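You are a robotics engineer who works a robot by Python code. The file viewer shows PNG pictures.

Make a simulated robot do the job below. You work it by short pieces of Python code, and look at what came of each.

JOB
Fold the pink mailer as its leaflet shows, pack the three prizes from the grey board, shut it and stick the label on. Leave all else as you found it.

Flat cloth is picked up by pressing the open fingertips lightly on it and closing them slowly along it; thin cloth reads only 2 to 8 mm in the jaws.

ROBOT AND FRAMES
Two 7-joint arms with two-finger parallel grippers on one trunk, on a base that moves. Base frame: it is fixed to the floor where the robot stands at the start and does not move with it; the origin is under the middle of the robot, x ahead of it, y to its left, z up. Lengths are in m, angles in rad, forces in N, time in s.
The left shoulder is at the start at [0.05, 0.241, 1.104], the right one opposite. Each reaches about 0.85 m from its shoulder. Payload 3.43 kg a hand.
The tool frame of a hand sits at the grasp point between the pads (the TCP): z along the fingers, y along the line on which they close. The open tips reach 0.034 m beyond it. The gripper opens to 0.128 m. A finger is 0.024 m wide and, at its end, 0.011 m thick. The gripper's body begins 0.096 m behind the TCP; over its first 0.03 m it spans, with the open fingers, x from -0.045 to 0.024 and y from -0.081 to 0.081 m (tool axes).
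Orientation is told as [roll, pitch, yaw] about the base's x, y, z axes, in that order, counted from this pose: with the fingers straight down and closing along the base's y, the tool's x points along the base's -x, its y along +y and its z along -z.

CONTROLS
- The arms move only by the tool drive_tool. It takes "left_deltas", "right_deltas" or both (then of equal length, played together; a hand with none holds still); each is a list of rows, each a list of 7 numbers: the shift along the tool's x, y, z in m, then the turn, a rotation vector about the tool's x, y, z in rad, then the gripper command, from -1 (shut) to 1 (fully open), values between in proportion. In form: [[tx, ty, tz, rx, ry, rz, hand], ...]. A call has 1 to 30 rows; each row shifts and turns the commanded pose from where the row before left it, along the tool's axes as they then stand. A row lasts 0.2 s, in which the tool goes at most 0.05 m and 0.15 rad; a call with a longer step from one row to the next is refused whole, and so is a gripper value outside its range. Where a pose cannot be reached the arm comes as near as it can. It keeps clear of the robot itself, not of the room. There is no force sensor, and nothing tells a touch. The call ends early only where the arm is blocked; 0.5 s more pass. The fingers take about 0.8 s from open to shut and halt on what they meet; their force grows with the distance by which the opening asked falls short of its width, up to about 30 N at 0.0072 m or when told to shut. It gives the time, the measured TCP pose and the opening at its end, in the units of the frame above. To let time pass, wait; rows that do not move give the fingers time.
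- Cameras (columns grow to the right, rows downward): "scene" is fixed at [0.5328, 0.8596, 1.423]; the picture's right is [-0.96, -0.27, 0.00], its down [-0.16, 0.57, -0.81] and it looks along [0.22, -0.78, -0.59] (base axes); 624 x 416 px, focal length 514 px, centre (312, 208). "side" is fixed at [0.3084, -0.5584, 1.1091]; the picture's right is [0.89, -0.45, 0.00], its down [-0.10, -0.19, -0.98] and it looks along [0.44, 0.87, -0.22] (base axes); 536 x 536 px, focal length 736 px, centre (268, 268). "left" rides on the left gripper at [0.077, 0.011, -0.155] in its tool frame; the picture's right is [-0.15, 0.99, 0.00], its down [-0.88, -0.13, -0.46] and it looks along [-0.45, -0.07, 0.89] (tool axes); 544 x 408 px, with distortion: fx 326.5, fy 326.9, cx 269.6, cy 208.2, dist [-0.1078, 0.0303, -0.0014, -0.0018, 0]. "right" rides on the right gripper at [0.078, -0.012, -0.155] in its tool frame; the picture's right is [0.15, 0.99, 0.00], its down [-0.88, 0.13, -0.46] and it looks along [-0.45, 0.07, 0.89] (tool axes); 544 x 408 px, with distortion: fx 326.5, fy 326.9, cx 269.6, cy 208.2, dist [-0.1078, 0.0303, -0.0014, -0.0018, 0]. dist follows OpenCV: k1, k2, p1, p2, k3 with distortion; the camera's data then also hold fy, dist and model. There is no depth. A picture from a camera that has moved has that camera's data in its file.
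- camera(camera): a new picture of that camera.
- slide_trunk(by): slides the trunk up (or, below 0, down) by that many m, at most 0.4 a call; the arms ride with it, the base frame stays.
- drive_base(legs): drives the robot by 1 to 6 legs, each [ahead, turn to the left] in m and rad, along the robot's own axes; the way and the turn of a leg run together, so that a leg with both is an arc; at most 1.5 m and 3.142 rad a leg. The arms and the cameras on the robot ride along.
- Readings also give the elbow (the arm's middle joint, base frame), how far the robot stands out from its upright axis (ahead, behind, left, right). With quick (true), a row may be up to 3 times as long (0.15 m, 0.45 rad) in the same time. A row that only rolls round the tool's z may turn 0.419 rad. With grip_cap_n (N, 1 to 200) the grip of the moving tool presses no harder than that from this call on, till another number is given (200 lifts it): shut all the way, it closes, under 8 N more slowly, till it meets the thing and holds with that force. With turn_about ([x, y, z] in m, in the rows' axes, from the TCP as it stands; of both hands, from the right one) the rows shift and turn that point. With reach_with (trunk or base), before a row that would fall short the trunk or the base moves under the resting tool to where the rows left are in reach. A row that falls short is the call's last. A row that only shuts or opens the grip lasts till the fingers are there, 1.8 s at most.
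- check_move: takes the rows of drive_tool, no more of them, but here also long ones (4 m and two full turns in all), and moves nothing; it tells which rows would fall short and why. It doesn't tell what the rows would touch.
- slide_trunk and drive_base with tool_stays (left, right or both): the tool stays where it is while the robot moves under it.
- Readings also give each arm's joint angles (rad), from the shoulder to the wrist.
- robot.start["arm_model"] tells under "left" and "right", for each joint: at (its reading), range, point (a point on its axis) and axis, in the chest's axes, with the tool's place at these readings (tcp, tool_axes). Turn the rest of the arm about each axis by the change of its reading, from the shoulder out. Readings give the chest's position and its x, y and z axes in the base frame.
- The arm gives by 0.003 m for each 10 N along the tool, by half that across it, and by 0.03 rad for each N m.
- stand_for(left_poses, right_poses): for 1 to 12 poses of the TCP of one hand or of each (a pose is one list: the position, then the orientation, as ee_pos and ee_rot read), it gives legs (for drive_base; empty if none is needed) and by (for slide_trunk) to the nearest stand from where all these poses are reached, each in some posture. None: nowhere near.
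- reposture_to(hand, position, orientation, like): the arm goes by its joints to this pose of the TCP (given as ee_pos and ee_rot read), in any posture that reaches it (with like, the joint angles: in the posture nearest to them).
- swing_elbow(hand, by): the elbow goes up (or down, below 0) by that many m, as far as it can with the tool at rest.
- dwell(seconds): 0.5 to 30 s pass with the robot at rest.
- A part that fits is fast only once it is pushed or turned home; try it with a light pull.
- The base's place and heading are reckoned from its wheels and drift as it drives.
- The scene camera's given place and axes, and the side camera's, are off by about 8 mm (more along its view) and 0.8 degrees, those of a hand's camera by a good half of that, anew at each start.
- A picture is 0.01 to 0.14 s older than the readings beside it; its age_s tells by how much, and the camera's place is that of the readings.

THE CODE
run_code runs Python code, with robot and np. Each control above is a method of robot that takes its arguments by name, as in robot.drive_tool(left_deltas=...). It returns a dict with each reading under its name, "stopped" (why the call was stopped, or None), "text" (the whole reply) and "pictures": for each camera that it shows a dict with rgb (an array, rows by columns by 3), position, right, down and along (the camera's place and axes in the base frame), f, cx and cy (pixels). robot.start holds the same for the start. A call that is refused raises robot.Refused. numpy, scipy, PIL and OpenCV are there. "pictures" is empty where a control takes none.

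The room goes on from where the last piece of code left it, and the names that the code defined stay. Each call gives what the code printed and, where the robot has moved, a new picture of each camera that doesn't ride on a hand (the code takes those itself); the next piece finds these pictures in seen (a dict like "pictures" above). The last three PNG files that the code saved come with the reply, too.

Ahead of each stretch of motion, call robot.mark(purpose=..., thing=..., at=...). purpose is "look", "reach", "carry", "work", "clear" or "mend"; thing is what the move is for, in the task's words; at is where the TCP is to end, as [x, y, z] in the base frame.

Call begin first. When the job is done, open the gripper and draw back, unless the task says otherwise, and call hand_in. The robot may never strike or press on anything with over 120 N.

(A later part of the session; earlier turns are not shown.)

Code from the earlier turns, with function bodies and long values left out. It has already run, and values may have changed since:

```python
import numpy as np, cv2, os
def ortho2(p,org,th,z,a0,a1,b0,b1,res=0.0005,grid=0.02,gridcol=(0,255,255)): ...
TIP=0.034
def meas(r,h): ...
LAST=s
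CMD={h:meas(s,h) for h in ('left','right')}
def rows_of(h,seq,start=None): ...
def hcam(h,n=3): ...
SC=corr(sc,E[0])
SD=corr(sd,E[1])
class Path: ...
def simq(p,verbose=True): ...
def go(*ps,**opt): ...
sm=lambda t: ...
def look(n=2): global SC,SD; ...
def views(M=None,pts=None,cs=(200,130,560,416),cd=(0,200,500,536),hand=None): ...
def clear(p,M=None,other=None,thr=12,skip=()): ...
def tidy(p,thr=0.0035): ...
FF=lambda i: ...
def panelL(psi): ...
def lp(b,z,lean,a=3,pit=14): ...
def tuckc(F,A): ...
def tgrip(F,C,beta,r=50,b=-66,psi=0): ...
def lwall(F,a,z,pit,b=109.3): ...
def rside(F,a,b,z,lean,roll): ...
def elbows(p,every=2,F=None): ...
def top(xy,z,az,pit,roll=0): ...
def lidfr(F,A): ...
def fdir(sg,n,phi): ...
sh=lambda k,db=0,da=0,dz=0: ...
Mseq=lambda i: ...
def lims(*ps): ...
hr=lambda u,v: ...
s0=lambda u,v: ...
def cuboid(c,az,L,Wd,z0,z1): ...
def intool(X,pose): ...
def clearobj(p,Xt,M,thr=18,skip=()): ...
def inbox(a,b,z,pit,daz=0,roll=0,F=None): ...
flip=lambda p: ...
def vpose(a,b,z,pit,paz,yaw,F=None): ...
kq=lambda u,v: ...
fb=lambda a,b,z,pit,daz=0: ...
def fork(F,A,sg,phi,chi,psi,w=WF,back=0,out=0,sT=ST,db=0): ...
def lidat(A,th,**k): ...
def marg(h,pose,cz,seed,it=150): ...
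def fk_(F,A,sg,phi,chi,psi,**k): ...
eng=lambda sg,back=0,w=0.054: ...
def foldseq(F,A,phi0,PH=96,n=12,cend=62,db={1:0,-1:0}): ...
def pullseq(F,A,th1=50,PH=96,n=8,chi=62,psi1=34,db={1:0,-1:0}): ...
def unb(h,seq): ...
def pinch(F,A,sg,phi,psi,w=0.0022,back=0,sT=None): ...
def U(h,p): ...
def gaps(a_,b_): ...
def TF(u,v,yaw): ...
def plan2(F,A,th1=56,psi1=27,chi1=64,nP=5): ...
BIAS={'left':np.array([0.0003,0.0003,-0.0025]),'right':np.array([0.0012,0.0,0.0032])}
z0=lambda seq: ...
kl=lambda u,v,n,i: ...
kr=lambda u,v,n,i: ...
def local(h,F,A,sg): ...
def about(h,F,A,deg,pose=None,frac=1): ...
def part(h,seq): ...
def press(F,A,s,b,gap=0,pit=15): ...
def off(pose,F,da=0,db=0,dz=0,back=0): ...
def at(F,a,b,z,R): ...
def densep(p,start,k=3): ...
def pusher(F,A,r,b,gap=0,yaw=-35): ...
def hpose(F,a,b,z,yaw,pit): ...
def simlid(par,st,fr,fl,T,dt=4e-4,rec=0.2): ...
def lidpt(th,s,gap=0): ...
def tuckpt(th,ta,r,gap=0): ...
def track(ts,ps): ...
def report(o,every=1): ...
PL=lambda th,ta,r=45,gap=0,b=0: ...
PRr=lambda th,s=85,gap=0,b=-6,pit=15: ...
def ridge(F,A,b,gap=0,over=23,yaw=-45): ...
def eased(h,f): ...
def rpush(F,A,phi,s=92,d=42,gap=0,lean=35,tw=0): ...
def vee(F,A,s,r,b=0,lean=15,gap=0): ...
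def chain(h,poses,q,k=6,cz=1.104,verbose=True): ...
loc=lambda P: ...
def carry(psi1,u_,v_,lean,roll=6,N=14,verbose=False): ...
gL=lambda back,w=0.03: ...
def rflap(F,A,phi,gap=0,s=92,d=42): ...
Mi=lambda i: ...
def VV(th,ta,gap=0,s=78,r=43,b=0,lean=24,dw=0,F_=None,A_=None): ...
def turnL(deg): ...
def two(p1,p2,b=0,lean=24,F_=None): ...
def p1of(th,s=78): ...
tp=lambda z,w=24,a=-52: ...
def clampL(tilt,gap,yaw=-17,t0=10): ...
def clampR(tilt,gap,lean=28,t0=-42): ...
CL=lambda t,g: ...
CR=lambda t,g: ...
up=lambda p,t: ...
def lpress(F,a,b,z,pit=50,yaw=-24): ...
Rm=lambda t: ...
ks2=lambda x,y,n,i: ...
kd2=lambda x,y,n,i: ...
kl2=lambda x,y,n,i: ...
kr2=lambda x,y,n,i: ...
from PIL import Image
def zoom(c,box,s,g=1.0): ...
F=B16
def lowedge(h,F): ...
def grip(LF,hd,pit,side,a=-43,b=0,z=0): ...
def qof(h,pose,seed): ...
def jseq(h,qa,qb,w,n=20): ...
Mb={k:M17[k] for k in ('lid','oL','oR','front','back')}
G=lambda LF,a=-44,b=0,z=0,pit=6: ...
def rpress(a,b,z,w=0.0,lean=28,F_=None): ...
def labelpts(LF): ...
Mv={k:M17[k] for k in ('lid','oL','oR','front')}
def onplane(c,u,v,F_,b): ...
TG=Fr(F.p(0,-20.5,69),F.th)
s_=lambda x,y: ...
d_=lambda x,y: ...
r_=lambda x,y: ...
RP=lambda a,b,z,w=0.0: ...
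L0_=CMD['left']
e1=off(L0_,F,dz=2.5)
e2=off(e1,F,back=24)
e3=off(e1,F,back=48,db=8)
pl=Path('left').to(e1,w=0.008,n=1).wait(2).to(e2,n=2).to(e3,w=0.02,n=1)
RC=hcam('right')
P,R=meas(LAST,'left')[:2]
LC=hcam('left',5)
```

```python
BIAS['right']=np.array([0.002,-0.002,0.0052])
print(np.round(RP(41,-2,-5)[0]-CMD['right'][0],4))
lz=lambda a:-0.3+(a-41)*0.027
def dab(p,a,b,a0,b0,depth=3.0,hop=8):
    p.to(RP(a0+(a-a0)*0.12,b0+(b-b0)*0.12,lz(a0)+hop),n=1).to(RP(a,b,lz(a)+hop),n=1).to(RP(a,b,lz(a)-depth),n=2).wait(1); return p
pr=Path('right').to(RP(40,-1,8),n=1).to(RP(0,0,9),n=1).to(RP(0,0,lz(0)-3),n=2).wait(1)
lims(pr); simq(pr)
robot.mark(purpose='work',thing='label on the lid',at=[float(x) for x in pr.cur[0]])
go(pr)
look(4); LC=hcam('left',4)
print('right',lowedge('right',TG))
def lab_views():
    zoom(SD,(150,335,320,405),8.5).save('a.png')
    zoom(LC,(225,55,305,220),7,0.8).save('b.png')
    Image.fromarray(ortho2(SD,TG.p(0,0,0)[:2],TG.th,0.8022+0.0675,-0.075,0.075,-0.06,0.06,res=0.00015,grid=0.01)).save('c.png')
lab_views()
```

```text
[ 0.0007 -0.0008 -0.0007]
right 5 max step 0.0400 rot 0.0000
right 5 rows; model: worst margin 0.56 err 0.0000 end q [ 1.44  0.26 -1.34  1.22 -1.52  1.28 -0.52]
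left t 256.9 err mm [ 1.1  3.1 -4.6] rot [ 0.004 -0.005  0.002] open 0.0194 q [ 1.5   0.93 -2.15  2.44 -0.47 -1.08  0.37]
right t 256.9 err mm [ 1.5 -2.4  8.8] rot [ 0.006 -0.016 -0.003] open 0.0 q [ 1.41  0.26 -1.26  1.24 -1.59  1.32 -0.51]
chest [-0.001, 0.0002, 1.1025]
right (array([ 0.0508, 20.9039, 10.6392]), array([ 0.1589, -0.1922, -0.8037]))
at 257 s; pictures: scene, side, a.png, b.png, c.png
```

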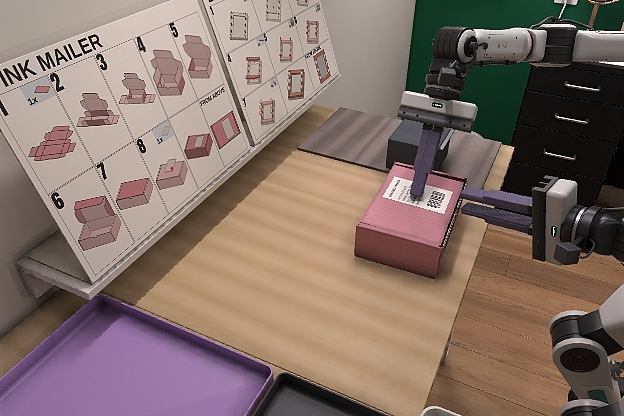

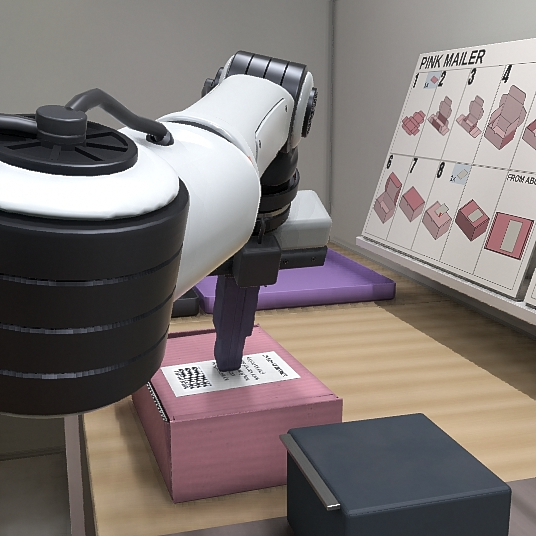

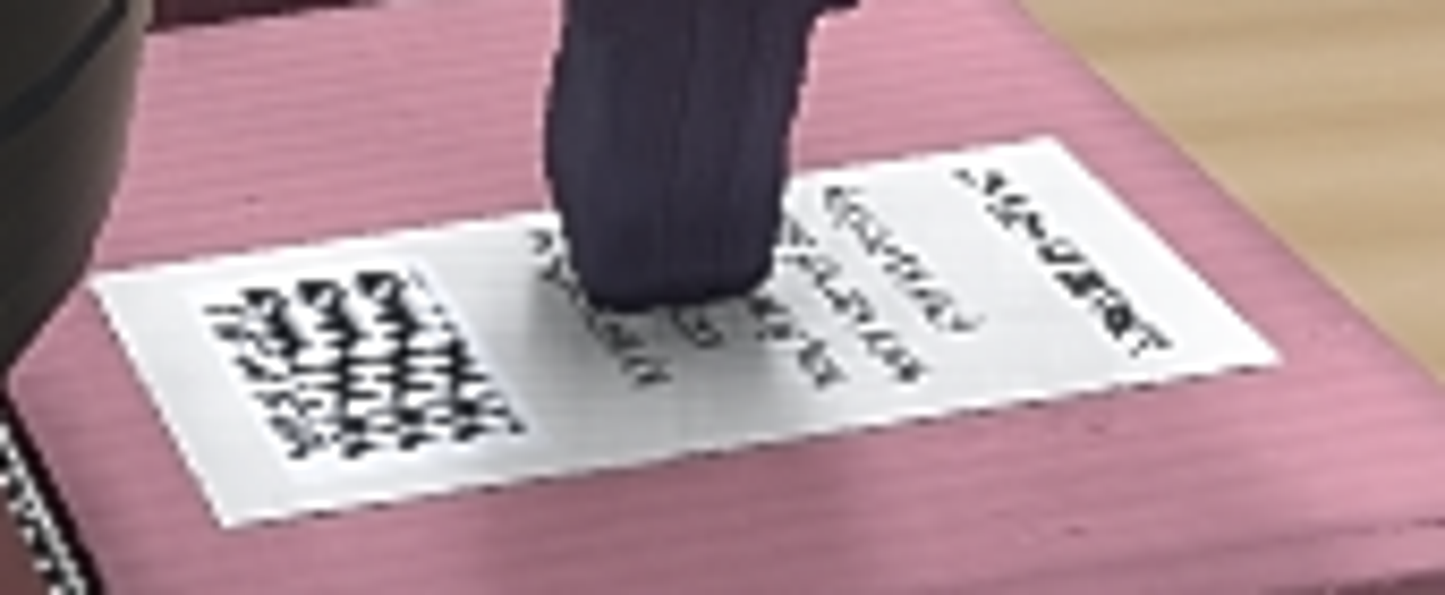

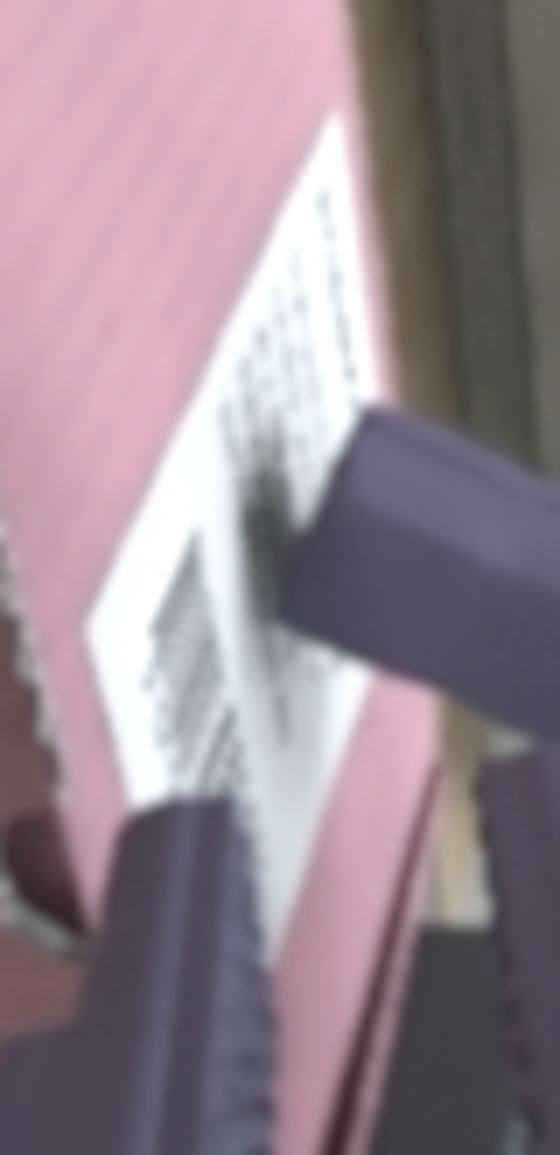

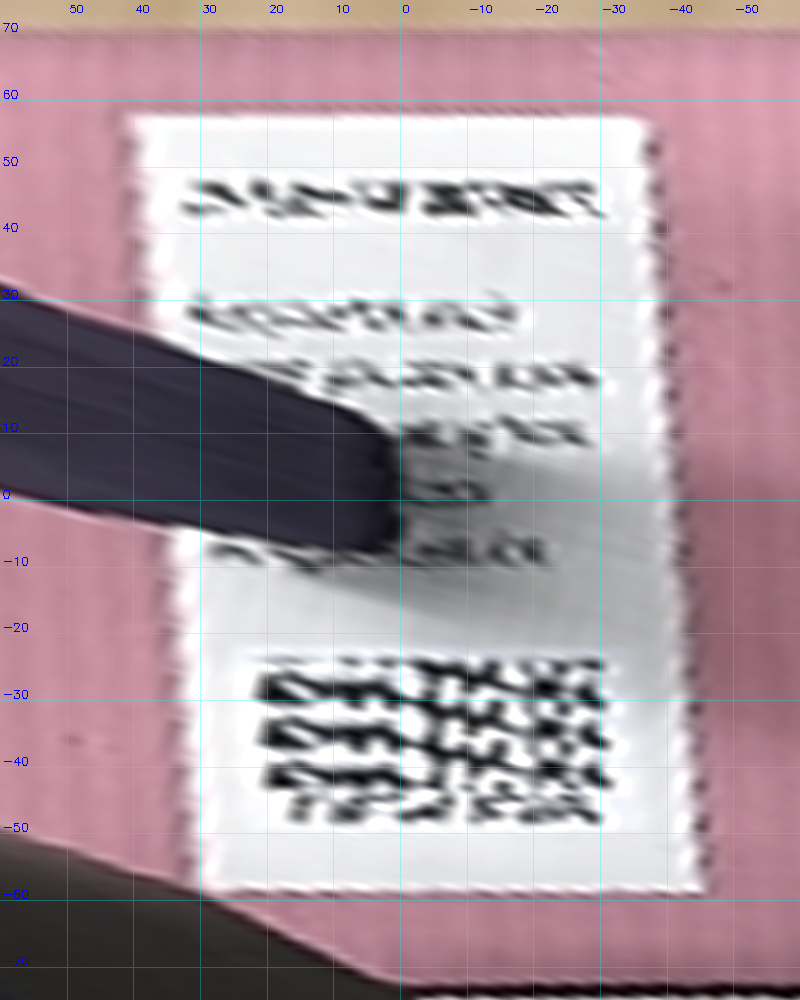

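```python
lz=lambda a:-0.2+(a-41)*0.022
pr=Path('right'); prev=(0,0)
for a,b in ((0,-26),(39,-26),(39,26),(0,26),(-39,26),(-39,0),(-39,-26)):
    a0,b0=prev
    pr.to(RP(a0+(a-a0)*0.08,b0+(b-b0)*0.08,lz(a0)+9),n=1).to(RP(a,b,lz(a)+8),n=1).to(RP(a,b,lz(a)-3.2),n=1).wait(1); prev=(a,b)
Lend=U('left',grip(TG,-32,18,1,a=-100,b=190,z=105))
pl=Path('left').thru([off(CMD['left'],F,db=45,dz=40,da=4),Lend],ws=[0.045,0.128],step=0.035)
tidy(pl); lims(pl,pr); clear(pl,Mb,pr,thr=20); clear(pr,None,pl,thr=20); print(gaps(part('left',pl.seq).until(len(pr)).seq,pr.seq)); elbows(pl,2,F); simq(pr)
```

```text
left 6 max step 0.0320 rot 0.0532
right 28 max step 0.0479 rot 0.0000
[77, 112, 134, 148, 172, 208, 206, 206, 204, 163, 161, 161, 162, 145, 143, 143, 145, 137, 135, 135, 139, 162, 160, 160, 164, 188, 186, 186]
0 [-84.  29. 124.] w 33 [ 1.54  1.07 -2.09  2.48 -0.39 -0.96  0.31] elbow [0.21 0.51 1.09] cam 1.07 e 0.000
2 [-88.  84. 152.] w 68 [ 1.61  1.4  -1.99  2.47 -0.24 -0.53  0.18] elbow [0.12 0.54 1.1 ] cam 1.12 e 0.000
4 [-96. 141. 171.] w 108 [ 1.22  1.63 -1.47  2.34  0.68 -0.08 -0.68] elbow [0.05 0.55 1.1 ] cam 1.14 e 0.000
5 [-100.  170.  181.] w 128 [ 0.14  1.87 -0.5   2.24  0.95  0.24 -0.81] elbow [0.06 0.54 1.19] cam 1.13 e 0.000
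right 28 rows; model: worst margin 0.49 err 0.0000 end q [ 1.51  0.41 -1.48  1.49 -1.45  1.18 -0.4 ]
at 257 s; pictures: none, as the robot has not moved
```

```python
for hd_,pit_,a_,b_,z_ in ((-10,20,-90,190,90),(-5,30,-85,190,100),(-15,35,-80,170,110),(0,20,-80,200,100)):
    Lend=U('left',grip(TG,hd_,pit_,1,a=a_,b=b_,z=z_))
    pl=Path('left').thru([off(CMD['left'],F,db=45,dz=30,da=8),Lend],ws=[0.04,0.128],step=0.035)
    print(hd_,pit_); clear(pl,Mb,pr,thr=20); elbows(pl,2,F)
```

```text
-10 20
0 [-82.  30. 119.] w 31 [ 1.53  1.07 -2.09  2.46 -0.41 -0.95  0.32] elbow [0.21 0.5  1.09] cam 1.07 e 0.000
2 [-82.  85. 141.] w 66 [ 1.56  1.3  -1.99  2.5  -0.22 -0.78  0.17] elbow [0.15 0.53 1.09] cam 1.10 e 0.000
4 [-88. 141. 158.] w 107 [ 1.6   1.49 -1.89  2.51  0.07 -0.67 -0.06] elbow [0.09 0.55 1.1 ] cam 1.13 e 0.001
5 [-90. 170. 166.] w 128 [ 1.62  1.57 -1.83  2.51  0.24 -0.65 -0.2 ] elbow [0.07 0.55 1.1 ] cam 1.14 e 0.000
-5 30
0 [-82.  30. 119.] w 31 [ 1.53  1.07 -2.09  2.46 -0.41 -0.95  0.32] elbow [0.21 0.5  1.09] cam 1.07 e 0.000
2 [-81.  85. 144.] w 66 [ 1.64  1.27 -1.99  2.51 -0.05 -0.82  0.09] elbow [0.16 0.53 1.1 ] cam 1.10 e 0.001
4 [-84. 142. 165.] w 107 [ 1.78  1.4  -1.87  2.51  0.48 -0.86 -0.24] elbow [0.12 0.54 1.11] cam 1.12 e 0.001
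5 [-85. 170. 176.] w 128 [ 1.83  1.43 -1.8   2.49  0.71 -0.93 -0.38] elbow [0.11 0.55 1.11] cam 1.12 e 0.000
-15 35
0 [-81.  33. 121.] w 33 [ 1.54  1.08 -2.09  2.47 -0.39 -0.93  0.32] elbow [0.21 0.51 1.09] cam 1.07 e 0.000
2 [-79.  91. 154.] w 76 [ 1.78  1.33 -2.01  2.49  0.21 -0.69 -0.05] elbow [0.14 0.54 1.11] cam 1.11 e 0.000
4 [-80. 150. 186.] w 128 [ 2.02  1.43 -1.9   2.37  1.11 -0.77 -0.67] elbow [0.11 0.55 1.12] cam 1.12 e 0.000
0 20
0 [-82.  32. 120.] w 32 [ 1.53  1.07 -2.09  2.47 -0.41 -0.94  0.32] elbow [0.21 0.51 1.09] cam 1.07 e 0.000
2 [-79.  90. 145.] w 67 [ 1.57  1.26 -1.98  2.51 -0.18 -0.87  0.15] elbow [0.16 0.53 1.1 ] cam 1.10 e 0.001
4 [-80. 150. 166.] w 108 [ 1.62  1.37 -1.86  2.51  0.1  -0.91 -0.04] elbow [0.13 0.54 1.1 ] cam 1.11 e 0.010
5 [-80. 180. 176.] w 128 [ 1.64  1.41 -1.8   2.51  0.24 -0.96 -0.12] elbow [0.12 0.54 1.1 ] cam 1.12 e 0.010
at 257 s; pictures: none, as the robot has not moved
```

```python
Lend=U('left',grip(TG,-17,42,1,a=-75,b=175,z=135))
pl=Path('left').thru([off(CMD['left'],F,db=40,dz=32,da=12),Lend],ws=[0.035,0.128],step=0.035)
tidy(pl); lims(pl,pr); clear(pl,Mb,pr,thr=20); elbows(pl,1,F)
print(min(gaps(part('left',pl.seq).until(len(pr)).seq,pr.seq)))
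pl.until(len(pr))
t=robot.check_move(left_deltas=rows_of('left',pl.seq),right_deltas=rows_of('right',pr.seq))['text']; print(t)
if 'every row is in reach' in t:
    robot.mark(purpose='work',thing='label on the lid',at=[float(x) for x in pr.cur[0]])
    go(pl,pr)
    look(4); LC=hcam('left'); RC=hcam('right'); print('right',lowedge('right',TG))
    views(Mv,cs=(330,120,510,300),cd=(90,290,360,460),hand=[LC,RC])
```

```text
left 6 max step 0.0322 rot 0.1127
right 28 max step 0.0479 rot 0.0000
0 [-79.  30. 122.] w 30 [ 1.55  1.06 -2.09  2.46 -0.38 -0.94  0.31] elbow [0.21 0.5  1.09] cam 1.07 e 0.000
1 [-76.  55. 140.] w 45 [ 1.64  1.19 -2.04  2.48 -0.15 -0.8   0.19] elbow [0.18 0.52 1.1 ] cam 1.09 e 0.000
2 [-75.  80. 158.] w 65 [ 1.8   1.28 -2.01  2.48  0.24 -0.69 -0.04] elbow [0.15 0.53 1.12] cam 1.10 e 0.000
3 [-75. 105. 176.] w 85 [ 1.96  1.35 -1.99  2.43  0.73 -0.66 -0.36] elbow [0.13 0.54 1.13] cam 1.11 e 0.000
4 [-75. 130. 193.] w 107 [ 2.06  1.37 -1.93  2.34  1.17 -0.74 -0.67] elbow [0.12 0.54 1.13] cam 1.12 e 0.000
5 [-75. 155. 211.] w 128 [ 2.1   1.36 -1.84  2.22  1.48 -0.88 -0.88] elbow [0.12 0.54 1.14] cam 1.11 e 0.000
73
every row is in reach
left t 262.7 err mm [ 1.8  2.2 -4.1] rot [ 0.004 -0.006 -0.001] open 0.1279 q [ 2.38  1.34 -2.15  2.22  1.49 -0.81 -0.88]
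right t 262.7 err mm [ 1.5 -1.2  7.7] rot [ 0.006 -0.018 -0.003] open 0.0 q [ 1.38  0.4  -1.27  1.5  -1.6   1.31 -0.38]
chest [0.001, 0.0004, 1.1012]
right (array([-39.107 ,  -3.8529,   8.8403]), array([-38.9778, -24.9489,  -2.6027]))
at 263 s; pictures: scene, side, a.png, b.png, c.png
```

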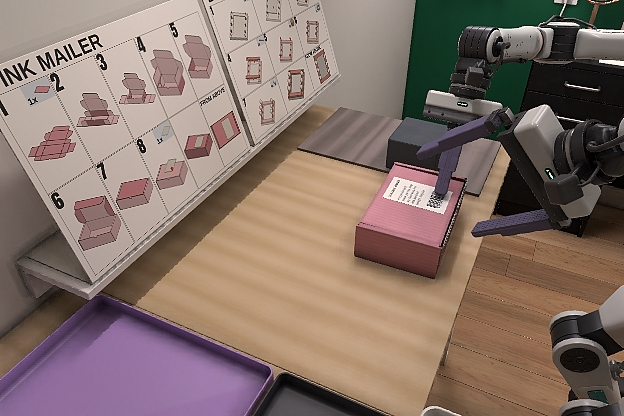

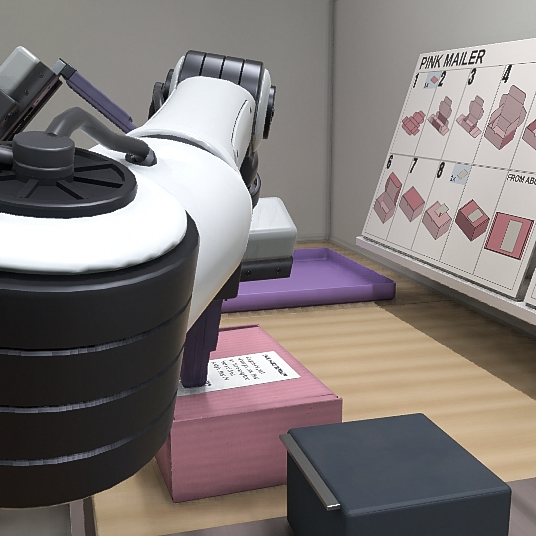

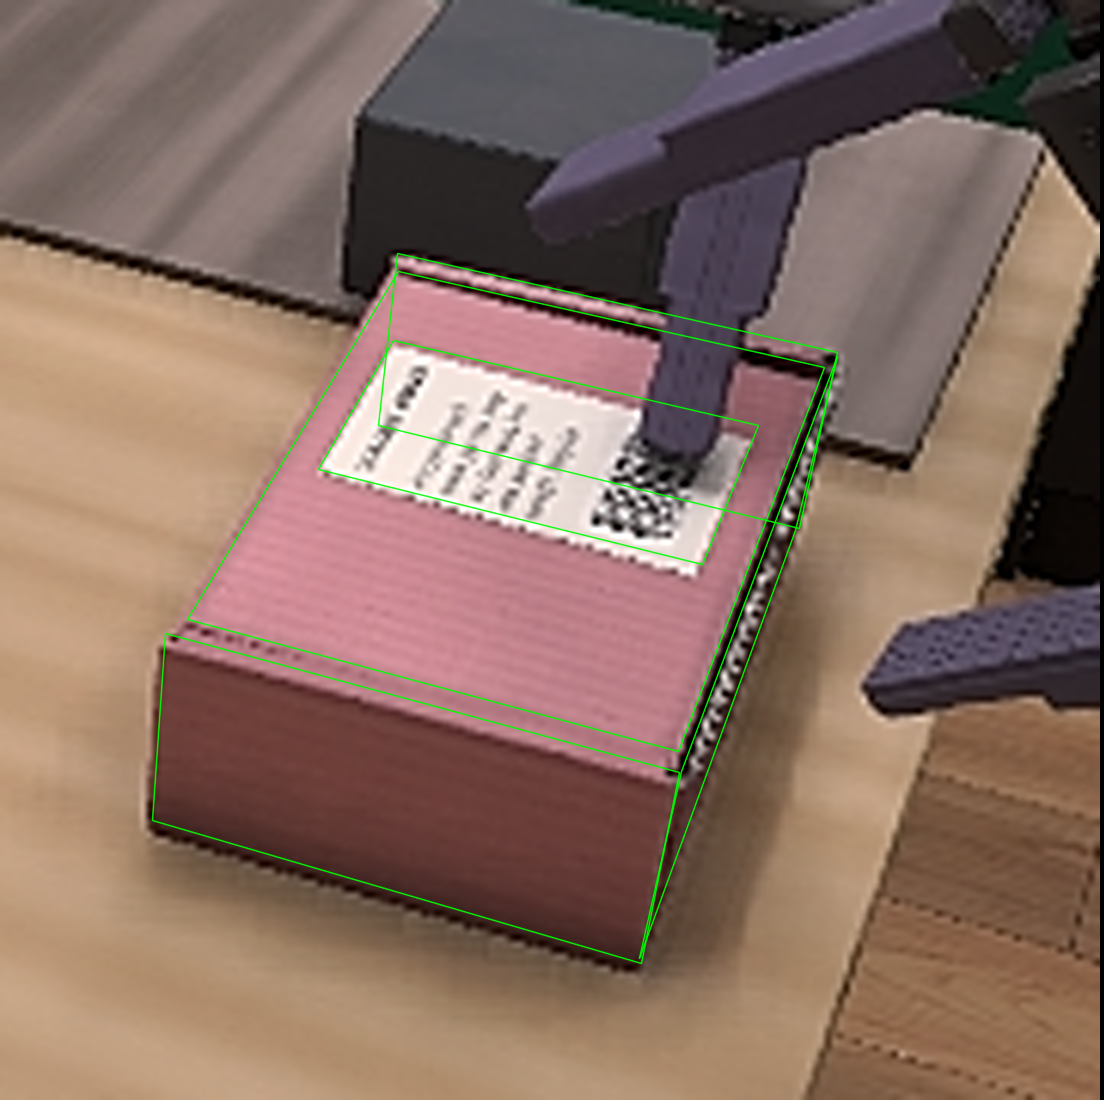

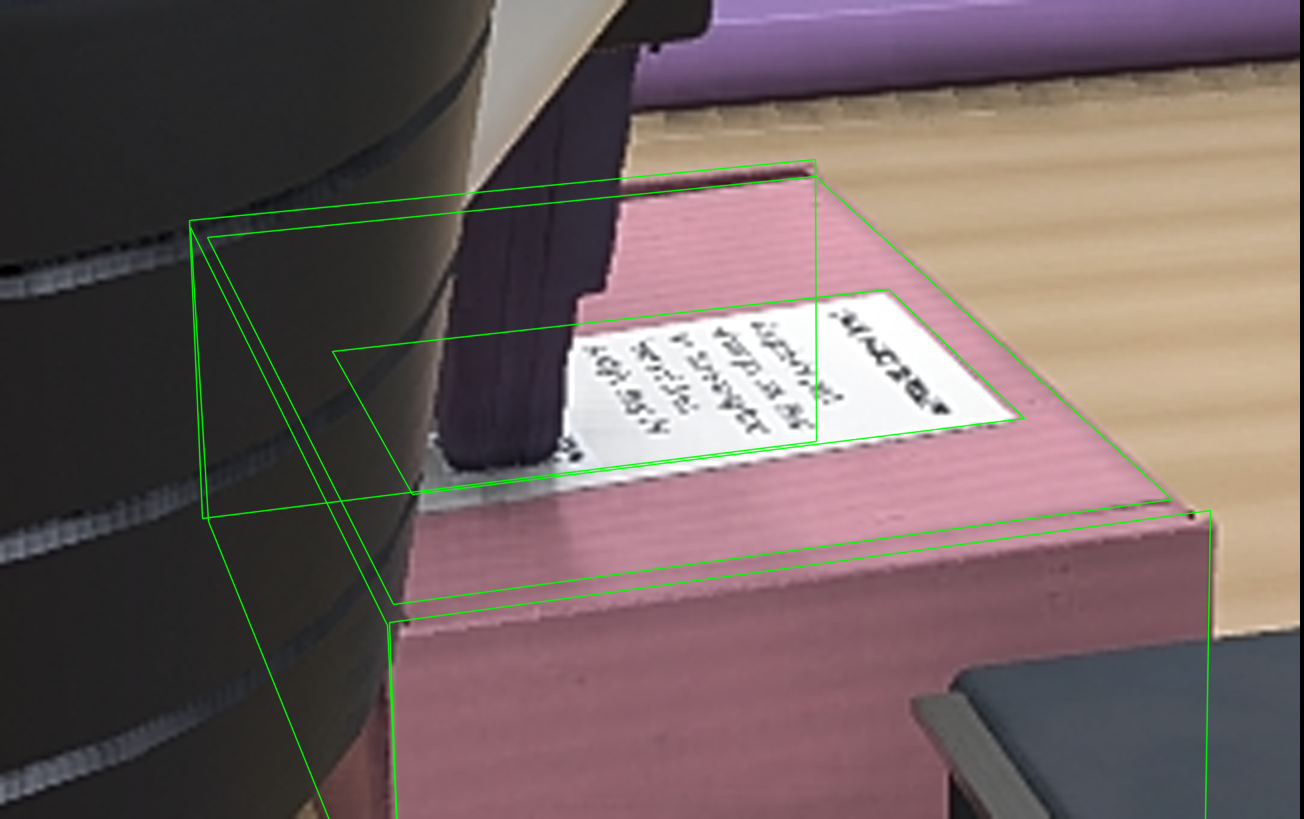

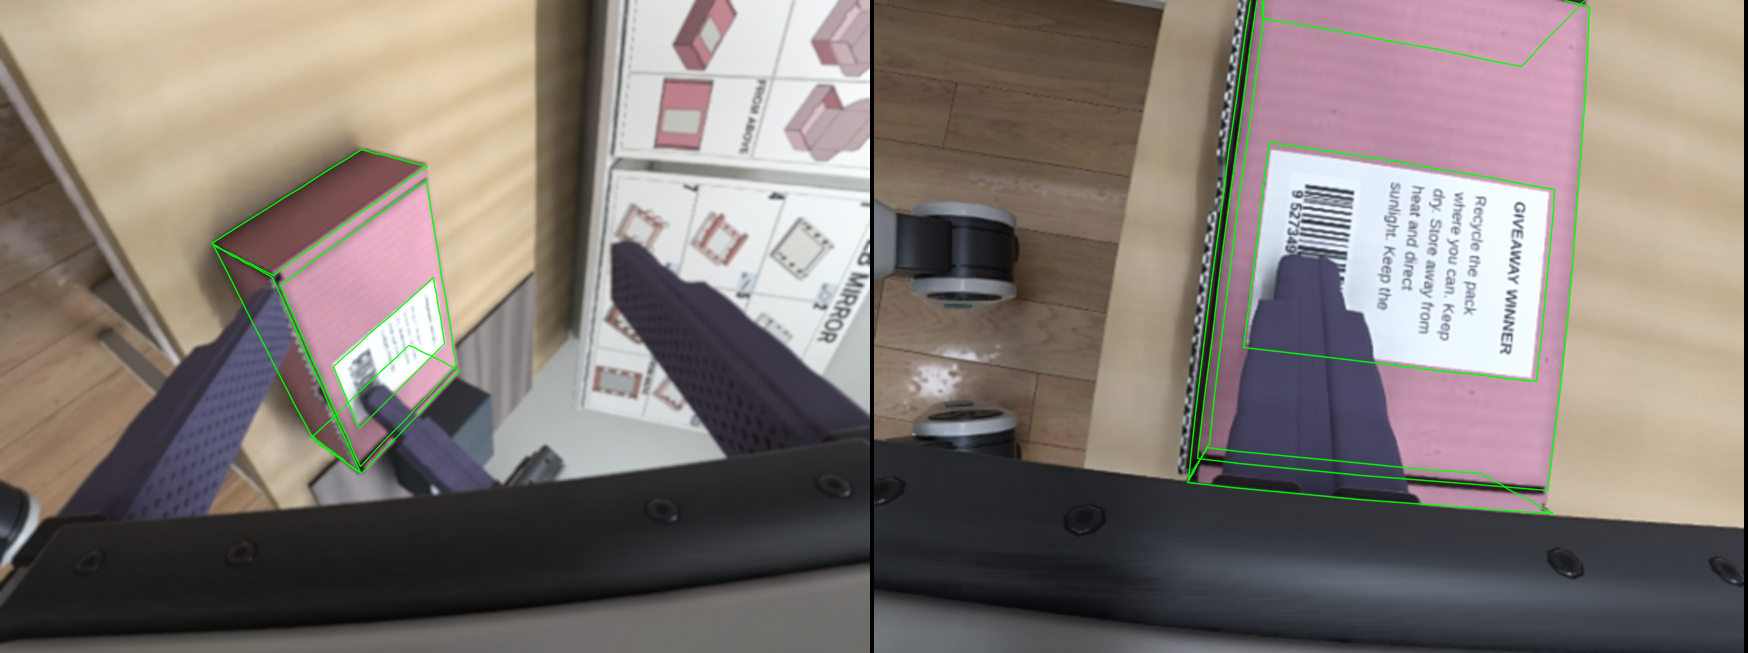

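```python
Rend=RP(-25,-95,165)
pr=Path('right').to(RP(-39,-26,14),n=1).thru([RP(-37,-36,60),Rend],ws=[0.03,0.128],step=0.04)
tidy(pr); lims(pr); clear(pr,Mb,None,thr=12); elbows(pr,1,F)
t=robot.check_move(right_deltas=rows_of('right',pr.seq))['text']; print(t)
if 'every row is in reach' in t:
    robot.mark(purpose='clear',thing='pink mailer',at=[float(x) for x in Rend[0]])
    go(pr)
    look(4); SC0,SD0=SC,SD
    robot.dwell(seconds=3)
    look(4); LC=hcam('left'); RC=hcam('right')
    views(None,cs=(330,120,510,300),cd=(90,290,400,520),hand=[LC,RC])
```

```text
right 6 max step 0.0335 rot 0.0000
   right ('f+', 'lid') [(0, 9)]
   right ('f-', 'lid') [(0, 9)]
0 [-41. -34.  83.] w 0 [ 1.41  0.39 -1.28  1.49 -1.56  1.34 -0.37] elbow [ 0.34 -0.34  1.06] cam 0.22 e 0.000
1 [-40. -42. 116.] w 22 [ 1.48  0.4  -1.26  1.49 -1.5   1.38 -0.37] elbow [ 0.34 -0.35  1.08] cam 0.22 e 0.000
2 [-37. -55. 147.] w 47 [ 1.54  0.43 -1.25  1.48 -1.44  1.42 -0.38] elbow [ 0.34 -0.35  1.1 ] cam 0.21 e 0.000
3 [-34. -71. 176.] w 74 [ 1.6   0.45 -1.24  1.46 -1.39  1.47 -0.4 ] elbow [ 0.34 -0.36  1.12] cam 0.20 e 0.000
4 [-31. -87. 205.] w 101 [ 1.66  0.48 -1.24  1.43 -1.33  1.51 -0.43] elbow [ 0.33 -0.37  1.13] cam 0.19 e 0.000
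5 [ -27. -103.  234.] w 128 [ 1.72  0.5  -1.24  1.39 -1.27  1.56 -0.45] elbow [ 0.33 -0.37  1.15] cam 0.19 e 0.000
every row is in reach
left t 264.4 err mm [ 3.4  2.7 -5.3] rot [ 0.005 -0.004  0.001] open 0.1279 q [ 2.38  1.34 -2.15  2.22  1.49 -0.81 -0.88]
right t 264.4 err mm [-0.7 -2.7  0.2] rot [ 0.007 -0.017  0.004] open 0.1279 q [ 1.65  0.48 -1.1   1.41 -1.37  1.62 -0.44]
chest [0.0004, -0.0005, 1.0994]
at 267 s; pictures: scene, side, a.png, b.png, c.png
```

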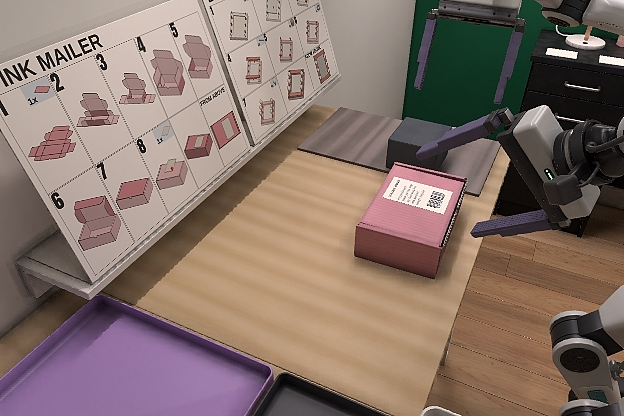

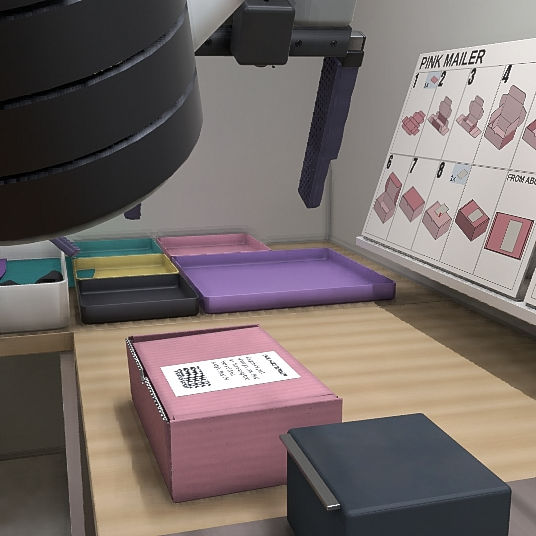

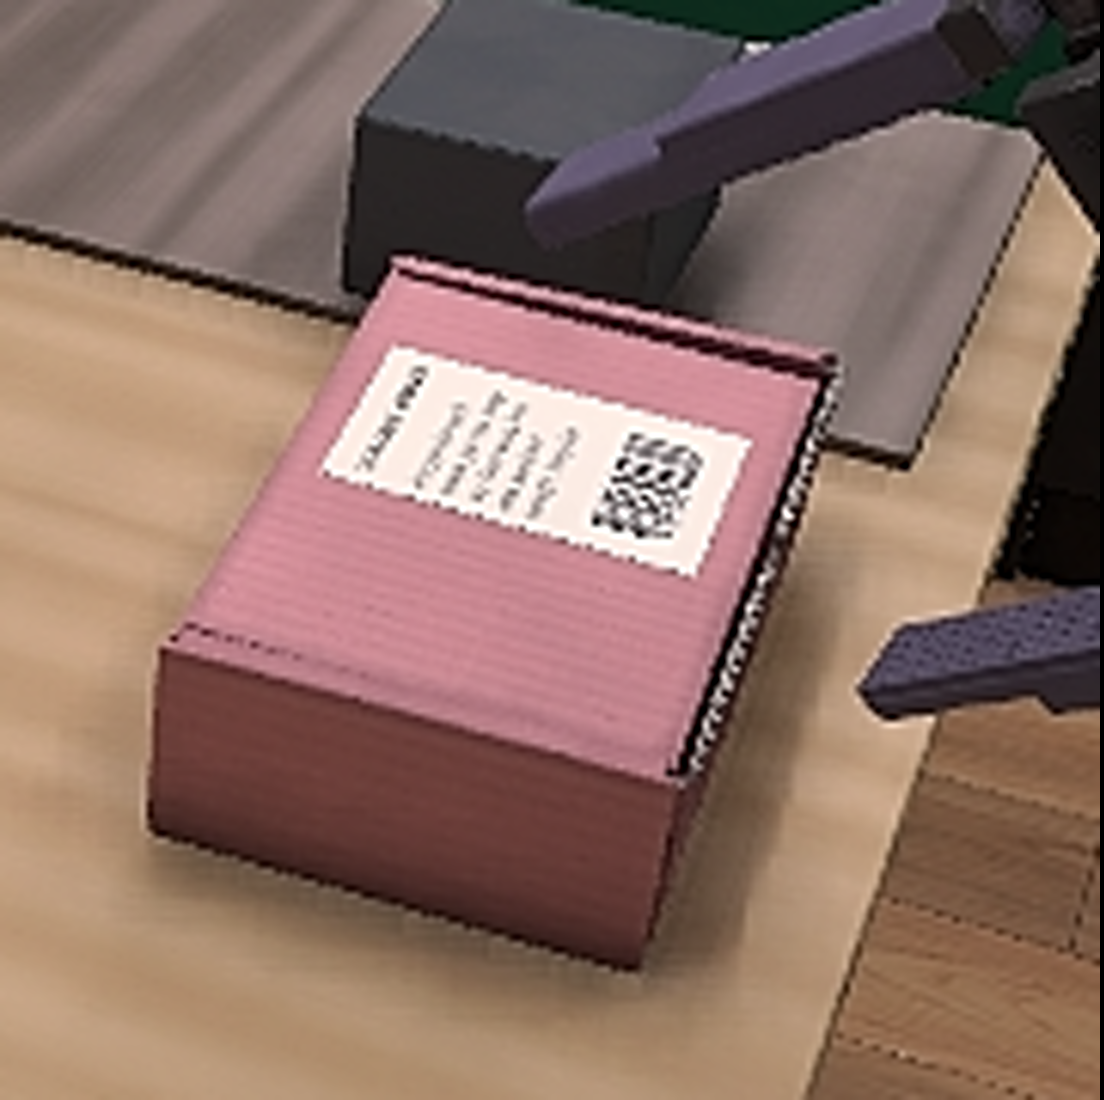

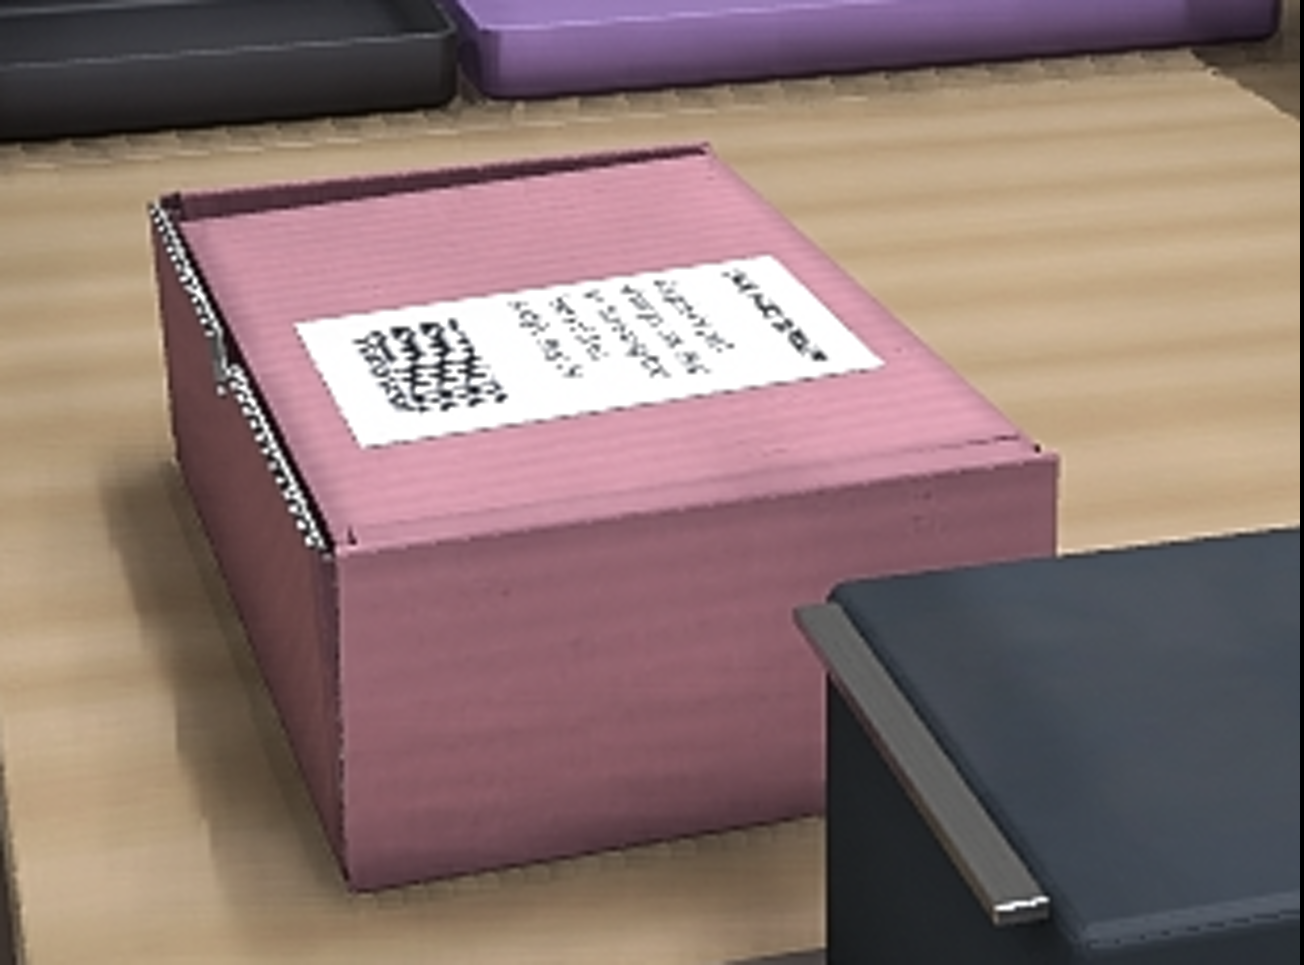

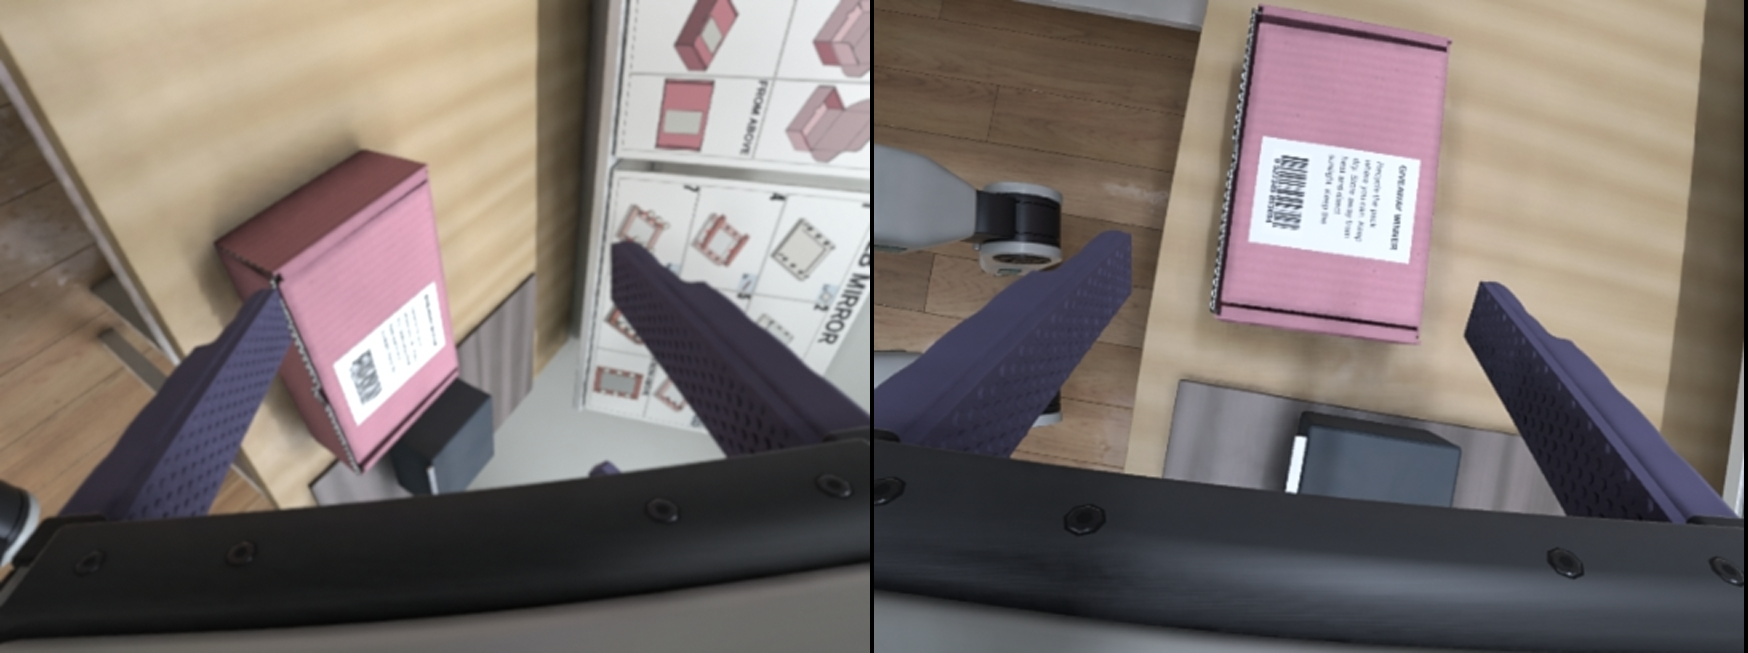

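```python
st=robot.start['pictures']; print(list(st))
for nm,c,fn_ in (('scene',SC,'a.png'),('side',SD,'b.png')):
    A_=st[nm]['rgb']; B_=c['rgb']
    D=np.clip(np.abs(cv2.GaussianBlur(A_,(3,3),0).astype(int)-cv2.GaussianBlur(B_,(3,3),0).astype(int))*3,0,255).astype(np.uint8)
    Image.fromarray(np.hstack([A_,B_,D])).save(fn_)
print('change over dwell',np.abs(SD0['rgb'][320:505,120:345].astype(int)-SD['rgb'][320:505,120:345]).mean())
Image.fromarray(ortho2(RC,F.p(0,0,0)[:2],F.th,0.8022+0.067,-0.09,0.09,-0.13,0.13,res=0.00025,grid=0.02)).save('c.png')
```

```text
['scene', 'right', 'left', 'side']
change over dwell 0.5241481481481481
at 267 s; pictures: a.png, b.png, c.png
```

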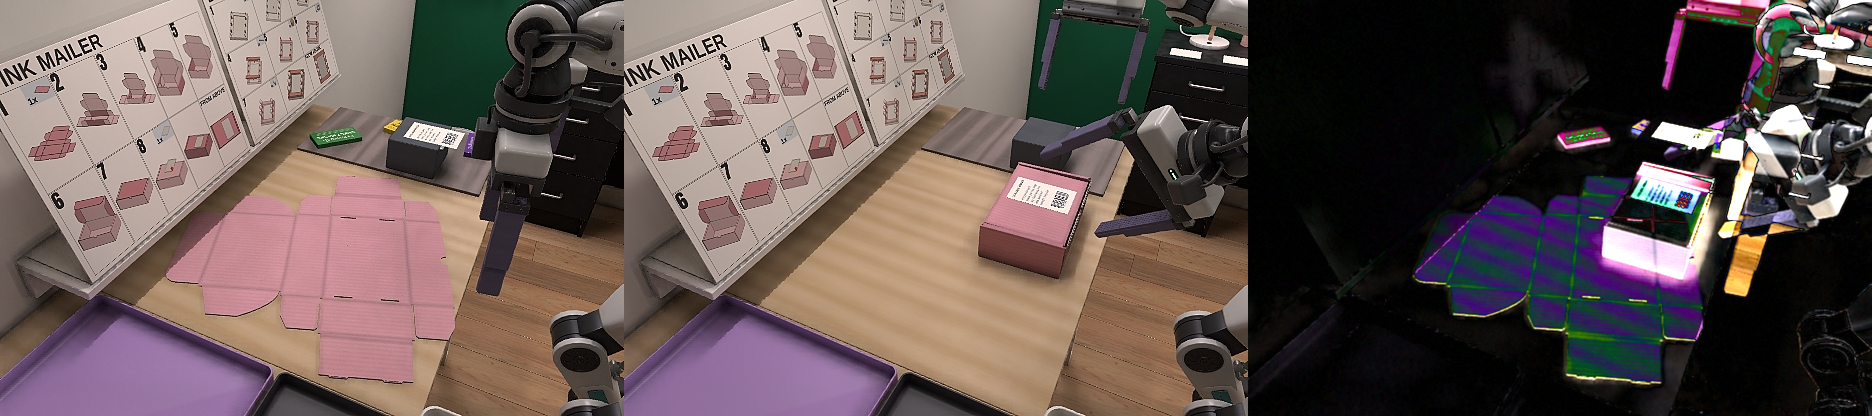

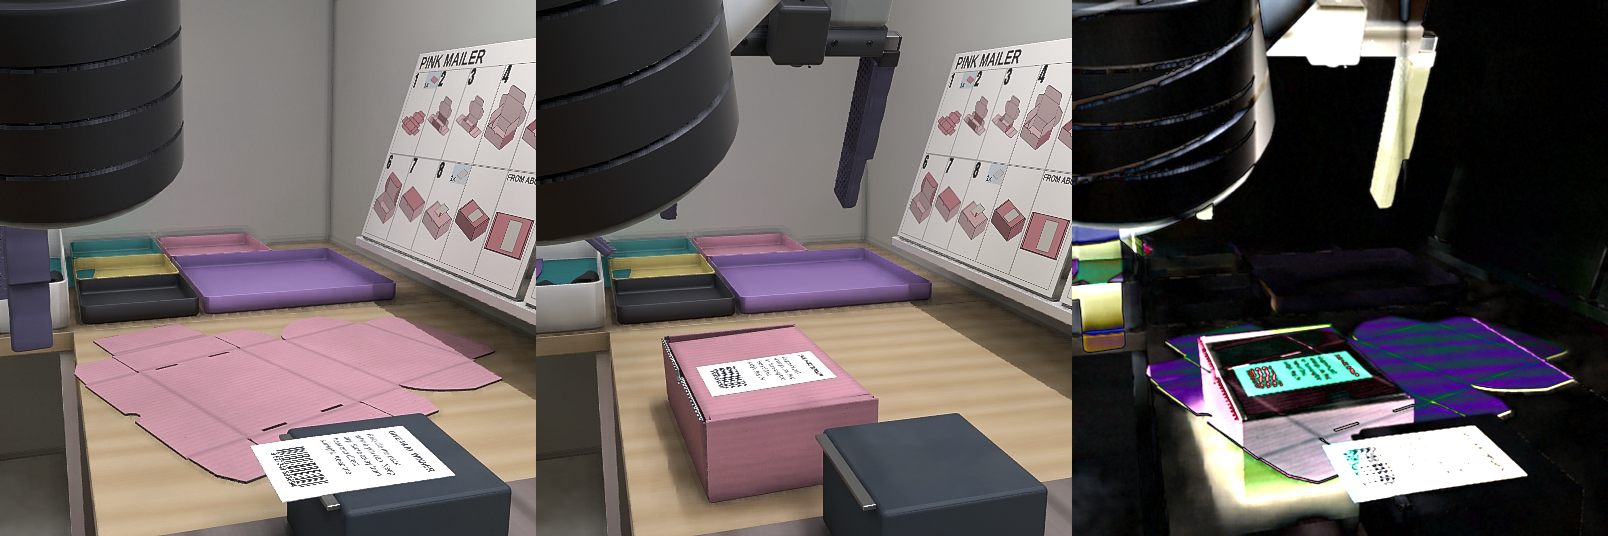

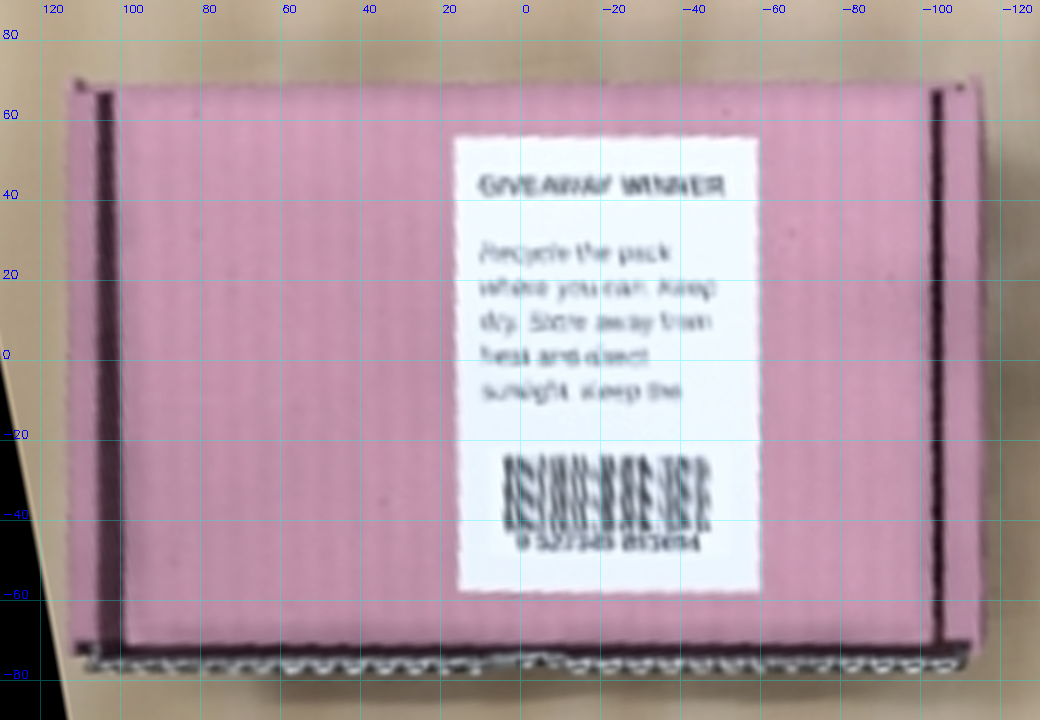

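Request:
hand_in()

```text
Handed in.
```

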